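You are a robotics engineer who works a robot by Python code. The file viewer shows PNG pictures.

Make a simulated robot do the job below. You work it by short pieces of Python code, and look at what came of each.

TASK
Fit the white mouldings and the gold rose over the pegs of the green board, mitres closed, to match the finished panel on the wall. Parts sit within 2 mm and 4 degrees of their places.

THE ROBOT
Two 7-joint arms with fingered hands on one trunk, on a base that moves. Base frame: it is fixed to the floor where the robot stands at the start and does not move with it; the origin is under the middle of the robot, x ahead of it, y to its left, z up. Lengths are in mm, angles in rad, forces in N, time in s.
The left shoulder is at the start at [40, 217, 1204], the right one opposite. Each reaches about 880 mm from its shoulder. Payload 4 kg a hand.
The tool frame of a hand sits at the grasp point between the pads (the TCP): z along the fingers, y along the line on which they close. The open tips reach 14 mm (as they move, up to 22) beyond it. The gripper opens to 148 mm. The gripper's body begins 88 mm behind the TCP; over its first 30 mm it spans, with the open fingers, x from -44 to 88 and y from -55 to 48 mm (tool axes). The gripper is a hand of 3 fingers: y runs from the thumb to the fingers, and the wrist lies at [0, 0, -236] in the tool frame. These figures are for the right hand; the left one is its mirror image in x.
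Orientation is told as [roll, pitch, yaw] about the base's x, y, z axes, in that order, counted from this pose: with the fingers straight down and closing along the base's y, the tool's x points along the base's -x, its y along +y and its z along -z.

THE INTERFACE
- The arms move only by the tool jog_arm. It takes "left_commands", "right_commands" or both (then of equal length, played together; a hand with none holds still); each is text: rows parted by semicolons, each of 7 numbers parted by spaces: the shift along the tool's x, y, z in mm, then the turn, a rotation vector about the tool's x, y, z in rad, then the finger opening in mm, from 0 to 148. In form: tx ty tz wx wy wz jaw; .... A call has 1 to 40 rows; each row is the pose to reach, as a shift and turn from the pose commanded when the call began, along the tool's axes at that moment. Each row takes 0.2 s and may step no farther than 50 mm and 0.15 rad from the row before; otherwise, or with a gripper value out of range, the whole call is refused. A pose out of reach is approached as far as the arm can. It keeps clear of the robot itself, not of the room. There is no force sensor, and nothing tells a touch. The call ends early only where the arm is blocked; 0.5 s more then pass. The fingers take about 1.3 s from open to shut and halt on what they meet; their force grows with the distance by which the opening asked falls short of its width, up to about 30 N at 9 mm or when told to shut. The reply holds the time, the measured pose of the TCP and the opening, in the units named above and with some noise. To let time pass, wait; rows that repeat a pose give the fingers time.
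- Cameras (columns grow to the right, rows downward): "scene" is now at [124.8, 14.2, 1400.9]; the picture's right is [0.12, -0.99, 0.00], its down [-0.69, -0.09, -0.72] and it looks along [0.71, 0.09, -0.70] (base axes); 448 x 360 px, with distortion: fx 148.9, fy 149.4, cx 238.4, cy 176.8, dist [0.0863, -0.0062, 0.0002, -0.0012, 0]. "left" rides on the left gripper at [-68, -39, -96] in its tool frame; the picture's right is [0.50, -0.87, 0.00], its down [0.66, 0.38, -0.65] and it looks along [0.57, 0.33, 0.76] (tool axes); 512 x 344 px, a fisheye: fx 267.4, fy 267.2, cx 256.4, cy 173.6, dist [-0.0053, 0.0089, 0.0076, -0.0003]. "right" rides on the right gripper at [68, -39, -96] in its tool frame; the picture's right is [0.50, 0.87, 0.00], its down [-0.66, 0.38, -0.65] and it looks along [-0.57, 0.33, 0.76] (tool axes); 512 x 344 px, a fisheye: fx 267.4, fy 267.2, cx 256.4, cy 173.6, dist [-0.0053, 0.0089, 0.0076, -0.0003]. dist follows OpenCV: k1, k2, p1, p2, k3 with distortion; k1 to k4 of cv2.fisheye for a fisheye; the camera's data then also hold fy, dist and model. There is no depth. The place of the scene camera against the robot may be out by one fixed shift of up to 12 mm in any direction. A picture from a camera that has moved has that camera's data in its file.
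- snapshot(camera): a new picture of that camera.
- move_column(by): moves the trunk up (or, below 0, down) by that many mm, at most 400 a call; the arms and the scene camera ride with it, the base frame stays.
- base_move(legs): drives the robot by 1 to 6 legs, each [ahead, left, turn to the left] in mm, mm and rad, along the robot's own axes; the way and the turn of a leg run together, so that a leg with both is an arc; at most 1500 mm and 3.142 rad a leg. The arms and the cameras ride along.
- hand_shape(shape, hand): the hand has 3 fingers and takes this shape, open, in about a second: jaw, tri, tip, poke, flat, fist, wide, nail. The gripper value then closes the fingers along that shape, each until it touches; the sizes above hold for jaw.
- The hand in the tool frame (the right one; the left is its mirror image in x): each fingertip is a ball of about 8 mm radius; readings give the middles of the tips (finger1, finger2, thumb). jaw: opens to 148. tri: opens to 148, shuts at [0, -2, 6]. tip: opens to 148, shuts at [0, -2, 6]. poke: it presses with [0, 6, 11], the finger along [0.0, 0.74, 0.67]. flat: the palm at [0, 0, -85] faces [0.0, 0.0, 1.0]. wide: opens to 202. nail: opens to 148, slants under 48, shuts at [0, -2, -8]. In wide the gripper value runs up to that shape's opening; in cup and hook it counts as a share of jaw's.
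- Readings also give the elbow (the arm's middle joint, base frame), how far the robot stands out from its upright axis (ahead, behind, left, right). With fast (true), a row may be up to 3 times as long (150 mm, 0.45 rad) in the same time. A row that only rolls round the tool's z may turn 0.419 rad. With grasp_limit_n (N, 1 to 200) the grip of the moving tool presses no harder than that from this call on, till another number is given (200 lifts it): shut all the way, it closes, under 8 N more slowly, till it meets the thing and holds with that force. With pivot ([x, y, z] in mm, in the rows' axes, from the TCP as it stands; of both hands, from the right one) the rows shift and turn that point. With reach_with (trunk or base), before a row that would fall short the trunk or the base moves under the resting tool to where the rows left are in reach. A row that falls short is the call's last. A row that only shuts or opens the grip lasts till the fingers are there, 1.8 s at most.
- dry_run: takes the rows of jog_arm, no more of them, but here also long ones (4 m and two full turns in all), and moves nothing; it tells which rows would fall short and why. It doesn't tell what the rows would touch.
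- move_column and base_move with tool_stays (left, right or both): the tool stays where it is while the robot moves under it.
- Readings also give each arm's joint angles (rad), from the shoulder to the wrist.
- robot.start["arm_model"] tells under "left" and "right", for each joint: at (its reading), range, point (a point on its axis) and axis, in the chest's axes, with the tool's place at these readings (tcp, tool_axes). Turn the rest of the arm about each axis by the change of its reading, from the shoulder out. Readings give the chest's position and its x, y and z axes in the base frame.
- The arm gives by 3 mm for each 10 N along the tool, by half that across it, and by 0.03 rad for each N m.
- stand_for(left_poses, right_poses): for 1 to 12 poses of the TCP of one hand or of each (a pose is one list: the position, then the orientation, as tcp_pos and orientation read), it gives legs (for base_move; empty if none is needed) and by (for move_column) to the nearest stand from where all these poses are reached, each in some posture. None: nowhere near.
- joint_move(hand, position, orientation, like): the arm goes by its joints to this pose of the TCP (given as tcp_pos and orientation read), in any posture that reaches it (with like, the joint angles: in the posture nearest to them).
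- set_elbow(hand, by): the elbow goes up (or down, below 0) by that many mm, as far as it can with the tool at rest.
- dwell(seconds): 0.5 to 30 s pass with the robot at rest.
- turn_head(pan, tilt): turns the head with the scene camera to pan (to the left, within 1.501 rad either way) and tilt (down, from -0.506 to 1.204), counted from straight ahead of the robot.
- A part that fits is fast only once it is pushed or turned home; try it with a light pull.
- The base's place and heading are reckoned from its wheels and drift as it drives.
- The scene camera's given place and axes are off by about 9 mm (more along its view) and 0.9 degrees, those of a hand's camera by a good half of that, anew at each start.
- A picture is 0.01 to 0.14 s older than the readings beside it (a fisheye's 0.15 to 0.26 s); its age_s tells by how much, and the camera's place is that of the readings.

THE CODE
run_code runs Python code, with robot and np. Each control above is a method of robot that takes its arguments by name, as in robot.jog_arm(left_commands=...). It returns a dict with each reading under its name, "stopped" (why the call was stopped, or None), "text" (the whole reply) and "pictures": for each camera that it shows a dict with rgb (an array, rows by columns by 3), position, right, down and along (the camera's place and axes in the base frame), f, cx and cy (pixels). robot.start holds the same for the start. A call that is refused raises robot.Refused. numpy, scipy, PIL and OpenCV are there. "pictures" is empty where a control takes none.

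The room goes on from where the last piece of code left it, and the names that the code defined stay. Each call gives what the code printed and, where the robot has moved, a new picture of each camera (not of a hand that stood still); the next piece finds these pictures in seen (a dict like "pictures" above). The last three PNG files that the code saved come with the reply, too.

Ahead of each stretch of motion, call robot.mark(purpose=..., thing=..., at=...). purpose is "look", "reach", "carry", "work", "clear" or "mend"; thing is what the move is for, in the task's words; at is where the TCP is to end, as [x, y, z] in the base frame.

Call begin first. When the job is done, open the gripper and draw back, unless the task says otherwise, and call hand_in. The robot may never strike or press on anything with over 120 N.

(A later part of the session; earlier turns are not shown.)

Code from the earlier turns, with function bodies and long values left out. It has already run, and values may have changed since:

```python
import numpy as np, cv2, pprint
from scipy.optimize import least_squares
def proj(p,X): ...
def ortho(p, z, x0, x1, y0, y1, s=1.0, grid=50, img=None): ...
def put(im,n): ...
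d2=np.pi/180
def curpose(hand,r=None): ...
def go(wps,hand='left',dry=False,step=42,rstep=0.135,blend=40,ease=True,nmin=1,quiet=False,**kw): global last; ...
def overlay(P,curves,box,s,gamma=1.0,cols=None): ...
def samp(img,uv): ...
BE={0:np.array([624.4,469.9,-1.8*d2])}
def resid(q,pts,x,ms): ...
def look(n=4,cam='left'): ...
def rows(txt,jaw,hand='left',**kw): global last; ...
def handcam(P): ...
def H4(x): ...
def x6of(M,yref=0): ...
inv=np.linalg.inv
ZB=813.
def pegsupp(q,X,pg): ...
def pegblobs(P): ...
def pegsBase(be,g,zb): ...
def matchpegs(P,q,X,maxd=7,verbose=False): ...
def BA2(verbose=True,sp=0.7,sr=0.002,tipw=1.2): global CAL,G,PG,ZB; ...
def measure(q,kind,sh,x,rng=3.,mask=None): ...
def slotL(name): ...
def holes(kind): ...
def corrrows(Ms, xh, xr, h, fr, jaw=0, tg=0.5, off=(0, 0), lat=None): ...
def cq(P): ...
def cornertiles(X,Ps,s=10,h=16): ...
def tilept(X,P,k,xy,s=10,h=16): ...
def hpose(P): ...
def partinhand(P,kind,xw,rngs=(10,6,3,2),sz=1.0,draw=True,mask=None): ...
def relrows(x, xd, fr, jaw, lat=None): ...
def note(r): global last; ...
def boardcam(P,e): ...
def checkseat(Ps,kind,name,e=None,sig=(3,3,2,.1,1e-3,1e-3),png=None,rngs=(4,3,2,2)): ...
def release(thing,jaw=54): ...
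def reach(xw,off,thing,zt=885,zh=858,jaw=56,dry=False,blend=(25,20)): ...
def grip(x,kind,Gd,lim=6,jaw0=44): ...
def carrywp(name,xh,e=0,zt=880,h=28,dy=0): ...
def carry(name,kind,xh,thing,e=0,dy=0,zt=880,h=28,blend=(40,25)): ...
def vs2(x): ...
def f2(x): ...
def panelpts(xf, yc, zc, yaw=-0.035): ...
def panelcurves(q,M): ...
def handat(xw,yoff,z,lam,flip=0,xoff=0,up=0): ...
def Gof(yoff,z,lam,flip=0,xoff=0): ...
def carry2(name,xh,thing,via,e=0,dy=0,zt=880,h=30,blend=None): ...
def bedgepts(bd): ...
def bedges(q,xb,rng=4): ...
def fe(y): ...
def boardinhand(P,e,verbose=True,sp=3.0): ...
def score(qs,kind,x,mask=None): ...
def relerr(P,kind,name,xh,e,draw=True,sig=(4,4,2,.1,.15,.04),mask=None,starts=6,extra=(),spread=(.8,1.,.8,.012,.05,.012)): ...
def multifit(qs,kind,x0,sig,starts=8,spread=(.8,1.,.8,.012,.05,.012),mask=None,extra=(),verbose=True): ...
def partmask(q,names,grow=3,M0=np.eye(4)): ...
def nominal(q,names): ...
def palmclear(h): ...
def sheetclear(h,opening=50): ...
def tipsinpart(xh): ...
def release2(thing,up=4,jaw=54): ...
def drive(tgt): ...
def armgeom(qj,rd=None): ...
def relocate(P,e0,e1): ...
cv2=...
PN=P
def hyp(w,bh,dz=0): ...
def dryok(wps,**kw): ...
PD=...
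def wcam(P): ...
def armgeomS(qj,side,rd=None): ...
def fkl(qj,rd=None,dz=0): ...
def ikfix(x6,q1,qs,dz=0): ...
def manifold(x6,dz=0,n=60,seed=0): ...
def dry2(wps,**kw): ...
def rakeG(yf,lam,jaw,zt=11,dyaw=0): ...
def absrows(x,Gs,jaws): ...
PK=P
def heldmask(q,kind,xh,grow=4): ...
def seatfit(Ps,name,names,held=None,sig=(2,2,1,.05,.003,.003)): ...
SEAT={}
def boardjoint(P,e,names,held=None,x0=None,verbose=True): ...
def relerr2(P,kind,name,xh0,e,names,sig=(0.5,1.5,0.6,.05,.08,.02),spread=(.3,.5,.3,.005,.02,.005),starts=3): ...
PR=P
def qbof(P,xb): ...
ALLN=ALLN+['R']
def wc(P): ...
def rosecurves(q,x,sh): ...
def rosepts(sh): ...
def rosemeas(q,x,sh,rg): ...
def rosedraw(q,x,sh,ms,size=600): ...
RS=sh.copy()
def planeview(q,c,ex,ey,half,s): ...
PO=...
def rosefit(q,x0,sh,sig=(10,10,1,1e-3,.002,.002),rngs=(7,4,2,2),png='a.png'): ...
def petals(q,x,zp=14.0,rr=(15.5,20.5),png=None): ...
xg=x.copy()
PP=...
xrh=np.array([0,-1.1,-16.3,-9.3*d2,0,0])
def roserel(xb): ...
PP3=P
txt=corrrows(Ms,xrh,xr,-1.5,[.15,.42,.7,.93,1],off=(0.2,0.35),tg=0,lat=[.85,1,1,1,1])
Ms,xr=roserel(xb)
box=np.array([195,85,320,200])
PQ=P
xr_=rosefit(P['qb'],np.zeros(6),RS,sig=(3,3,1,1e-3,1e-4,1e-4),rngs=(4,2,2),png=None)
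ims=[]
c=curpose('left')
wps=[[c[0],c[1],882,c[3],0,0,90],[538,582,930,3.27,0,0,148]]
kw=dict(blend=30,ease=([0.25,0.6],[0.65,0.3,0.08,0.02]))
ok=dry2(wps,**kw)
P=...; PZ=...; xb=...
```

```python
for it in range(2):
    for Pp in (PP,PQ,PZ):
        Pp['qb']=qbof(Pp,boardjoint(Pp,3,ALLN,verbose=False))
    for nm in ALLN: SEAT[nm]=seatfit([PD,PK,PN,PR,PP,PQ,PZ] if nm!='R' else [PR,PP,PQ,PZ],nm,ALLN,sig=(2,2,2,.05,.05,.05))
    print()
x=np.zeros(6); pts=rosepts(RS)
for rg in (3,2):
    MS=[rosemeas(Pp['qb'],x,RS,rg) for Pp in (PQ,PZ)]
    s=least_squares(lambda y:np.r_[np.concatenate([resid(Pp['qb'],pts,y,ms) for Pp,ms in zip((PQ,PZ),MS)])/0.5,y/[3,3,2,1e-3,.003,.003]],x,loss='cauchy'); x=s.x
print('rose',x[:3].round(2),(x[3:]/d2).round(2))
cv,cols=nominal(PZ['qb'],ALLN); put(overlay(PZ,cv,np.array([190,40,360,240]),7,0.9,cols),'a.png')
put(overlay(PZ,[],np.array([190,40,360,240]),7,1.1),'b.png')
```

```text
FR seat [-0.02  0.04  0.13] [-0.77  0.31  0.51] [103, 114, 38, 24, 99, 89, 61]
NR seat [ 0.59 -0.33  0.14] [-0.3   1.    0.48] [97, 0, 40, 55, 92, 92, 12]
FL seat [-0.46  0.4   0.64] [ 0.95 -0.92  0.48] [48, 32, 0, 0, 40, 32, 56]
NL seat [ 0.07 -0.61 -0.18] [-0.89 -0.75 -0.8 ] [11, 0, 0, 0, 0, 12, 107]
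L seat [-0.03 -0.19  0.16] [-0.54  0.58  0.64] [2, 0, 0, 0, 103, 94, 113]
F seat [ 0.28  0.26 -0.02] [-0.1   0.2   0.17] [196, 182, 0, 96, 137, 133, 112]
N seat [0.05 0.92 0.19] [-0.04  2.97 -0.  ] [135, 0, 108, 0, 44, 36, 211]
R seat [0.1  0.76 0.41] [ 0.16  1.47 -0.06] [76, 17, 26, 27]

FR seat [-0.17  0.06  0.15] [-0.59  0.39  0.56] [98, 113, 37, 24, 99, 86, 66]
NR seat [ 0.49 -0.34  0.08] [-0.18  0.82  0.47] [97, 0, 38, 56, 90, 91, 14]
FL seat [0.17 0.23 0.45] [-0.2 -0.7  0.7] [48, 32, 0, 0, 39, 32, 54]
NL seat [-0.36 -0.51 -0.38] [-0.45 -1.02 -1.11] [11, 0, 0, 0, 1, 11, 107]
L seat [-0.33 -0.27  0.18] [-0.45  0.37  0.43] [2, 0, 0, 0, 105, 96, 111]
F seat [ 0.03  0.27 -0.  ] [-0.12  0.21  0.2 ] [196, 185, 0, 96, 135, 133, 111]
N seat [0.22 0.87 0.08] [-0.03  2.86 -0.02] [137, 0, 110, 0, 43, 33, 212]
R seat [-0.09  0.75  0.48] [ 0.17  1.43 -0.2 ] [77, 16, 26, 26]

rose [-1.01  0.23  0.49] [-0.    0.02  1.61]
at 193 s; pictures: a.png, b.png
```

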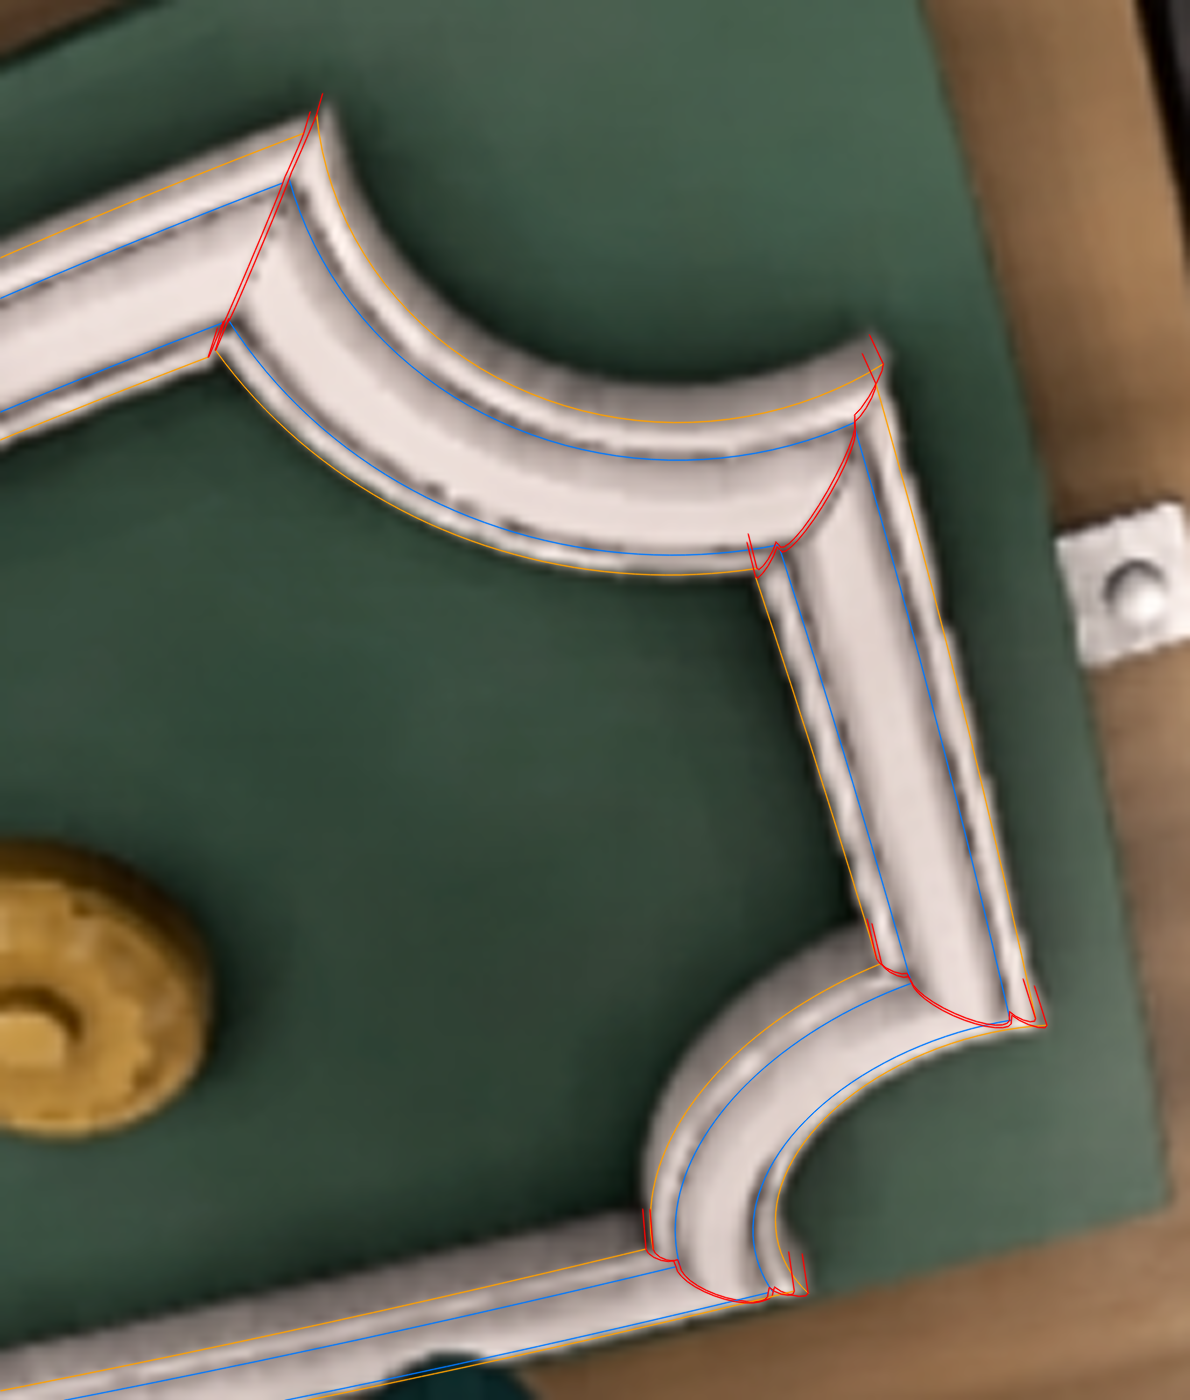

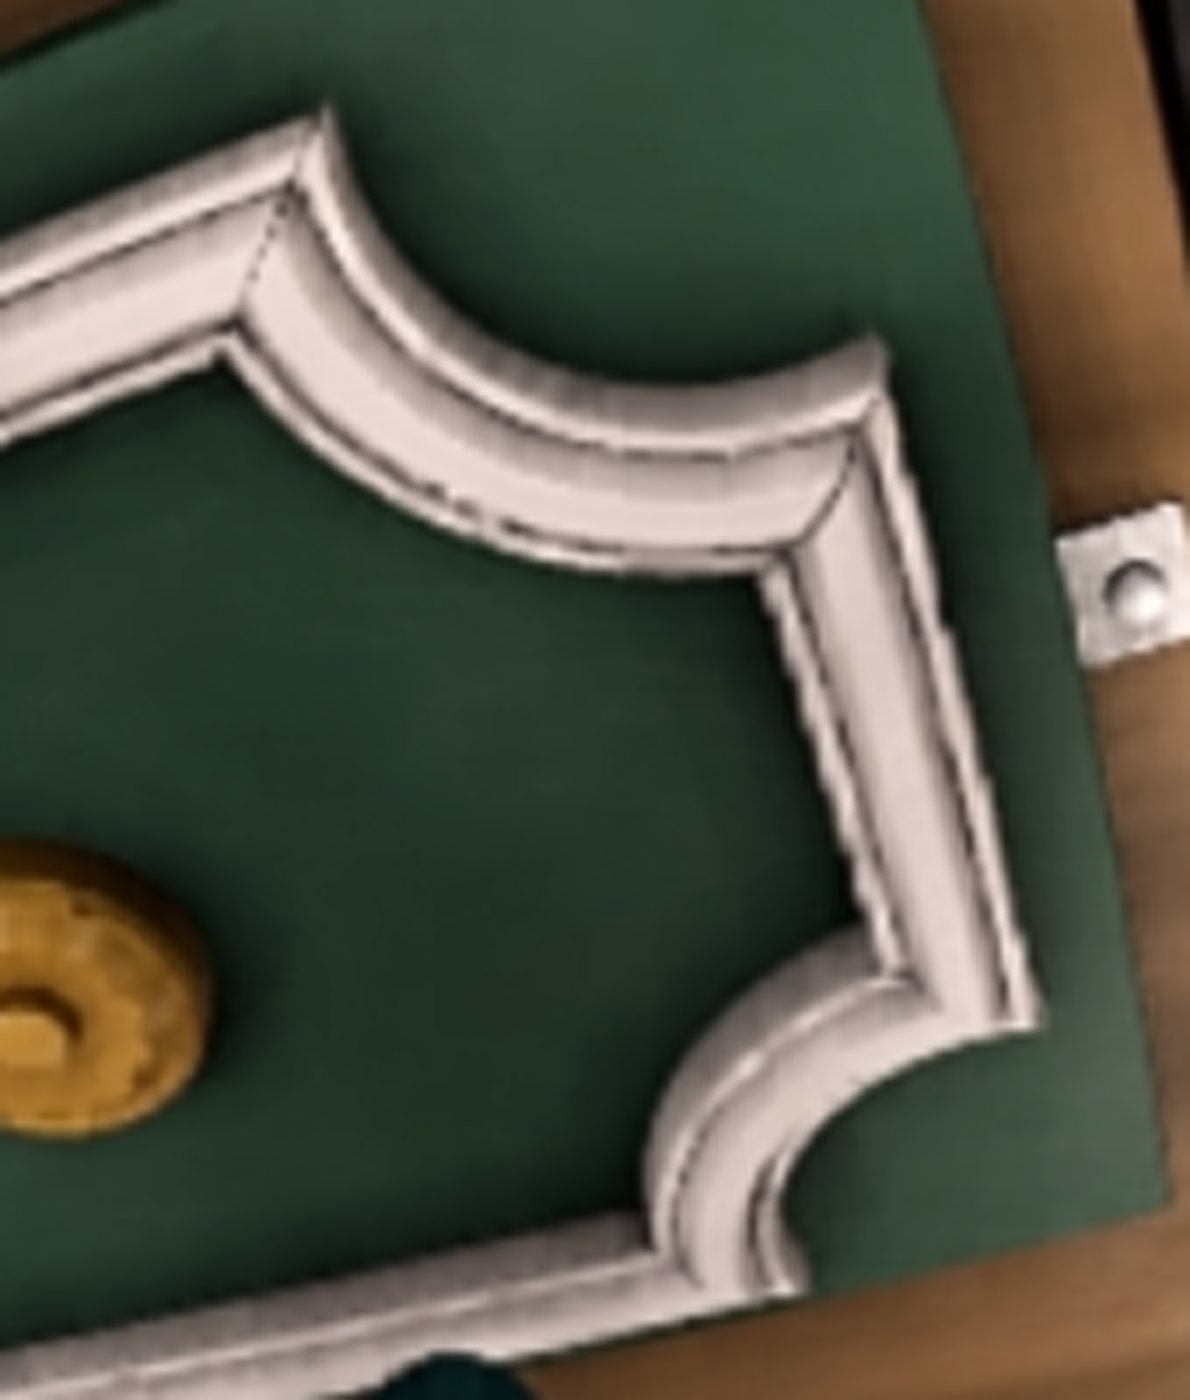

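```python
def crossprof(P,name,x0,x1,z=11.3):
    q=P['qb']; H=H4(slotL(name)); ys=np.arange(-20,22,0.1); xs_=np.arange(x0,x1,1.0); X,Y=np.meshgrid(xs_,ys)
    W=np.c_[X.ravel(),Y.ravel(),np.full(X.size,z)]@H[:3,:3].T+H[:3,3]; c=samp(q['flt'],proj(q,W)).reshape(len(ys),len(xs_),3)
    cam=inv(H)[:3,:3]@q['position']+inv(H)[:3,3]
    return ys,np.median(c[:,:,1],1),np.median(c[:,:,0]-c[:,:,1],1),np.degrees(np.arctan2(cam[1],cam[2]-z)),cam
sets=[[(PD,'N',-50,50),(PK,'F',-50,50),(PZ,'F',-10,50),(PP,'F',20,55)],[(PN,'N',-45,45),(PR,'R',-30,30),(PP,'N',30,60)],[(PZ,'N',-55,40),(PD,'F',-50,50),(PZ,'L',-30,30)]]
img=np.full((3*400,1300,3),255,np.uint8); CL=[(255,0,0),(0,0,255),(0,160,0),(200,0,200)]
for k,st in enumerate(sets):
    for yy in np.arange(-20,22,2): cv2.line(img,(int(20+(yy+20)*30),k*400),(int(20+(yy+20)*30),k*400+380),(225,225,225),1); cv2.putText(img,str(yy),(int(14+(yy+20)*30),k*400+394),0,0.4,(0,0,0),1)
    for j,(P_,nm,a,b_) in enumerate(st):
        ys,g,ch,ang,cam=crossprof(P_,nm,a,b_); print(k,nm,round(ang,1),cam.round(0))
        cv2.polylines(img,[np.c_[20+(ys+20)*30,k*400+380-g/g.max()*360].astype(np.int32)],False,CL[j],1,cv2.LINE_AA); cv2.putText(img,'%s %.0f'%(nm,ang),(30,k*400+20+18*j),0,0.55,CL[j],1)
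put(img,'a.png')
```

```text
0 N 37.5 [196. 164. 225.]
0 F 33.6 [-112.  124.  198.]
0 F 51.4 [132. 255. 215.]
0 F 53.7 [ 31. 168. 135.]
1 N 17.5 [-64.  34. 120.]
1 R 16.0 [-66.  31. 119.]
1 N 12.4 [-31.  27. 135.]
2 N -16.5 [-132.  -60.  215.]
2 F 8.4 [-196.   31.  225.]
2 L 0.7 [158.   2. 215.]
at 193 s; pictures: a.png
```

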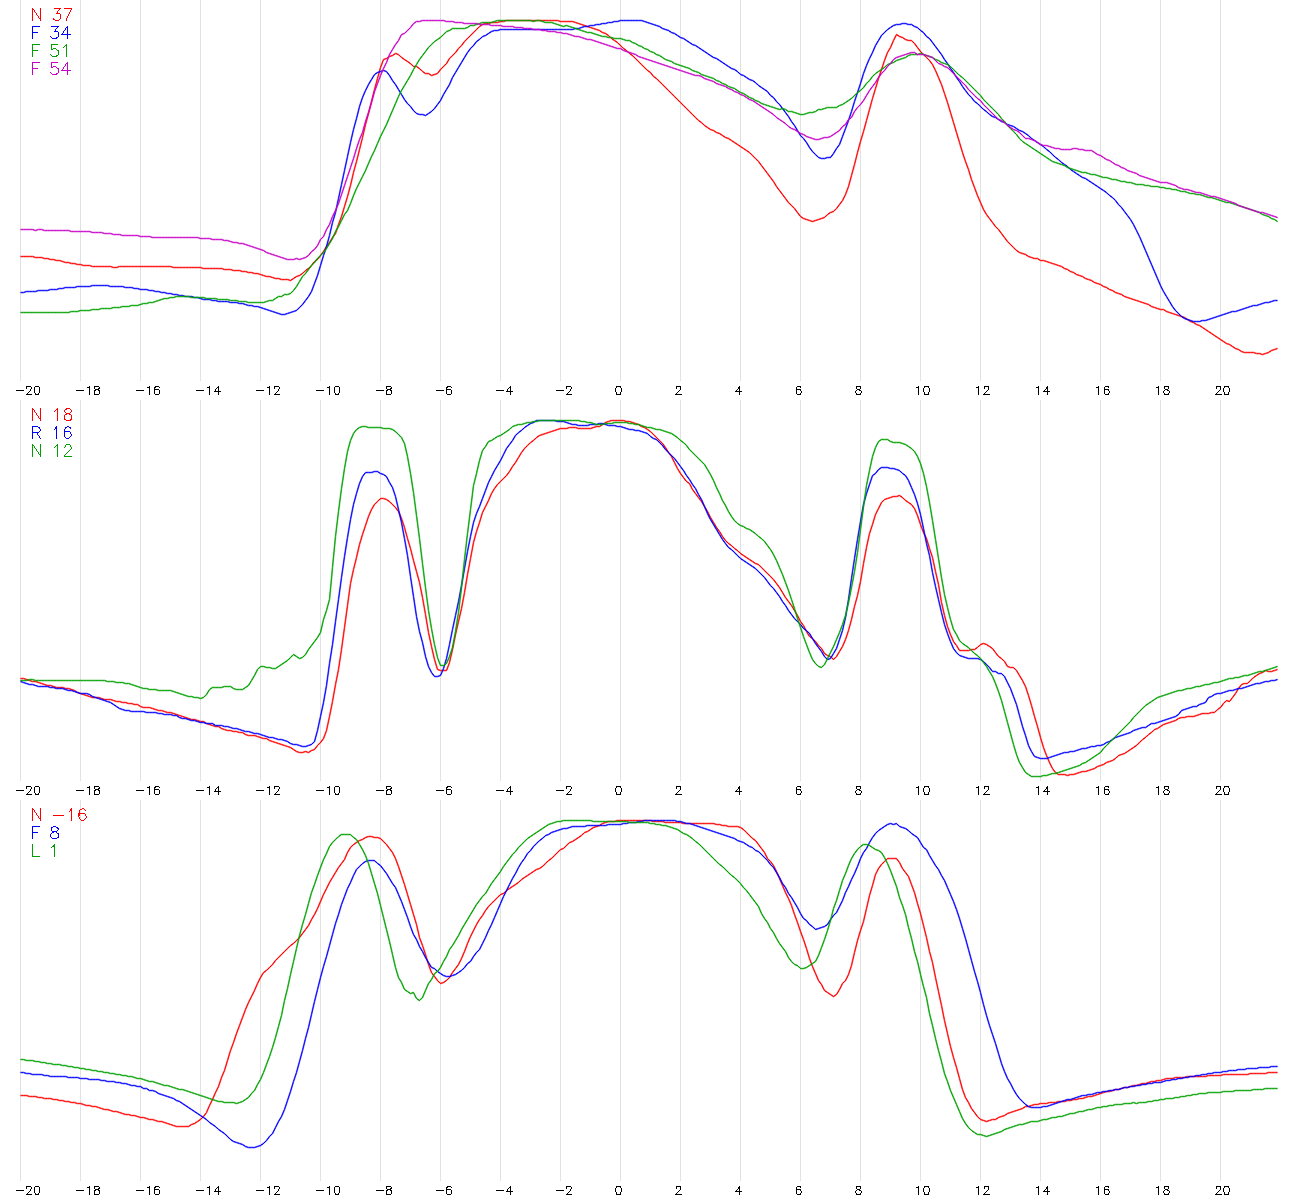

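Request:
hand_in()

```text
Handed in.
```

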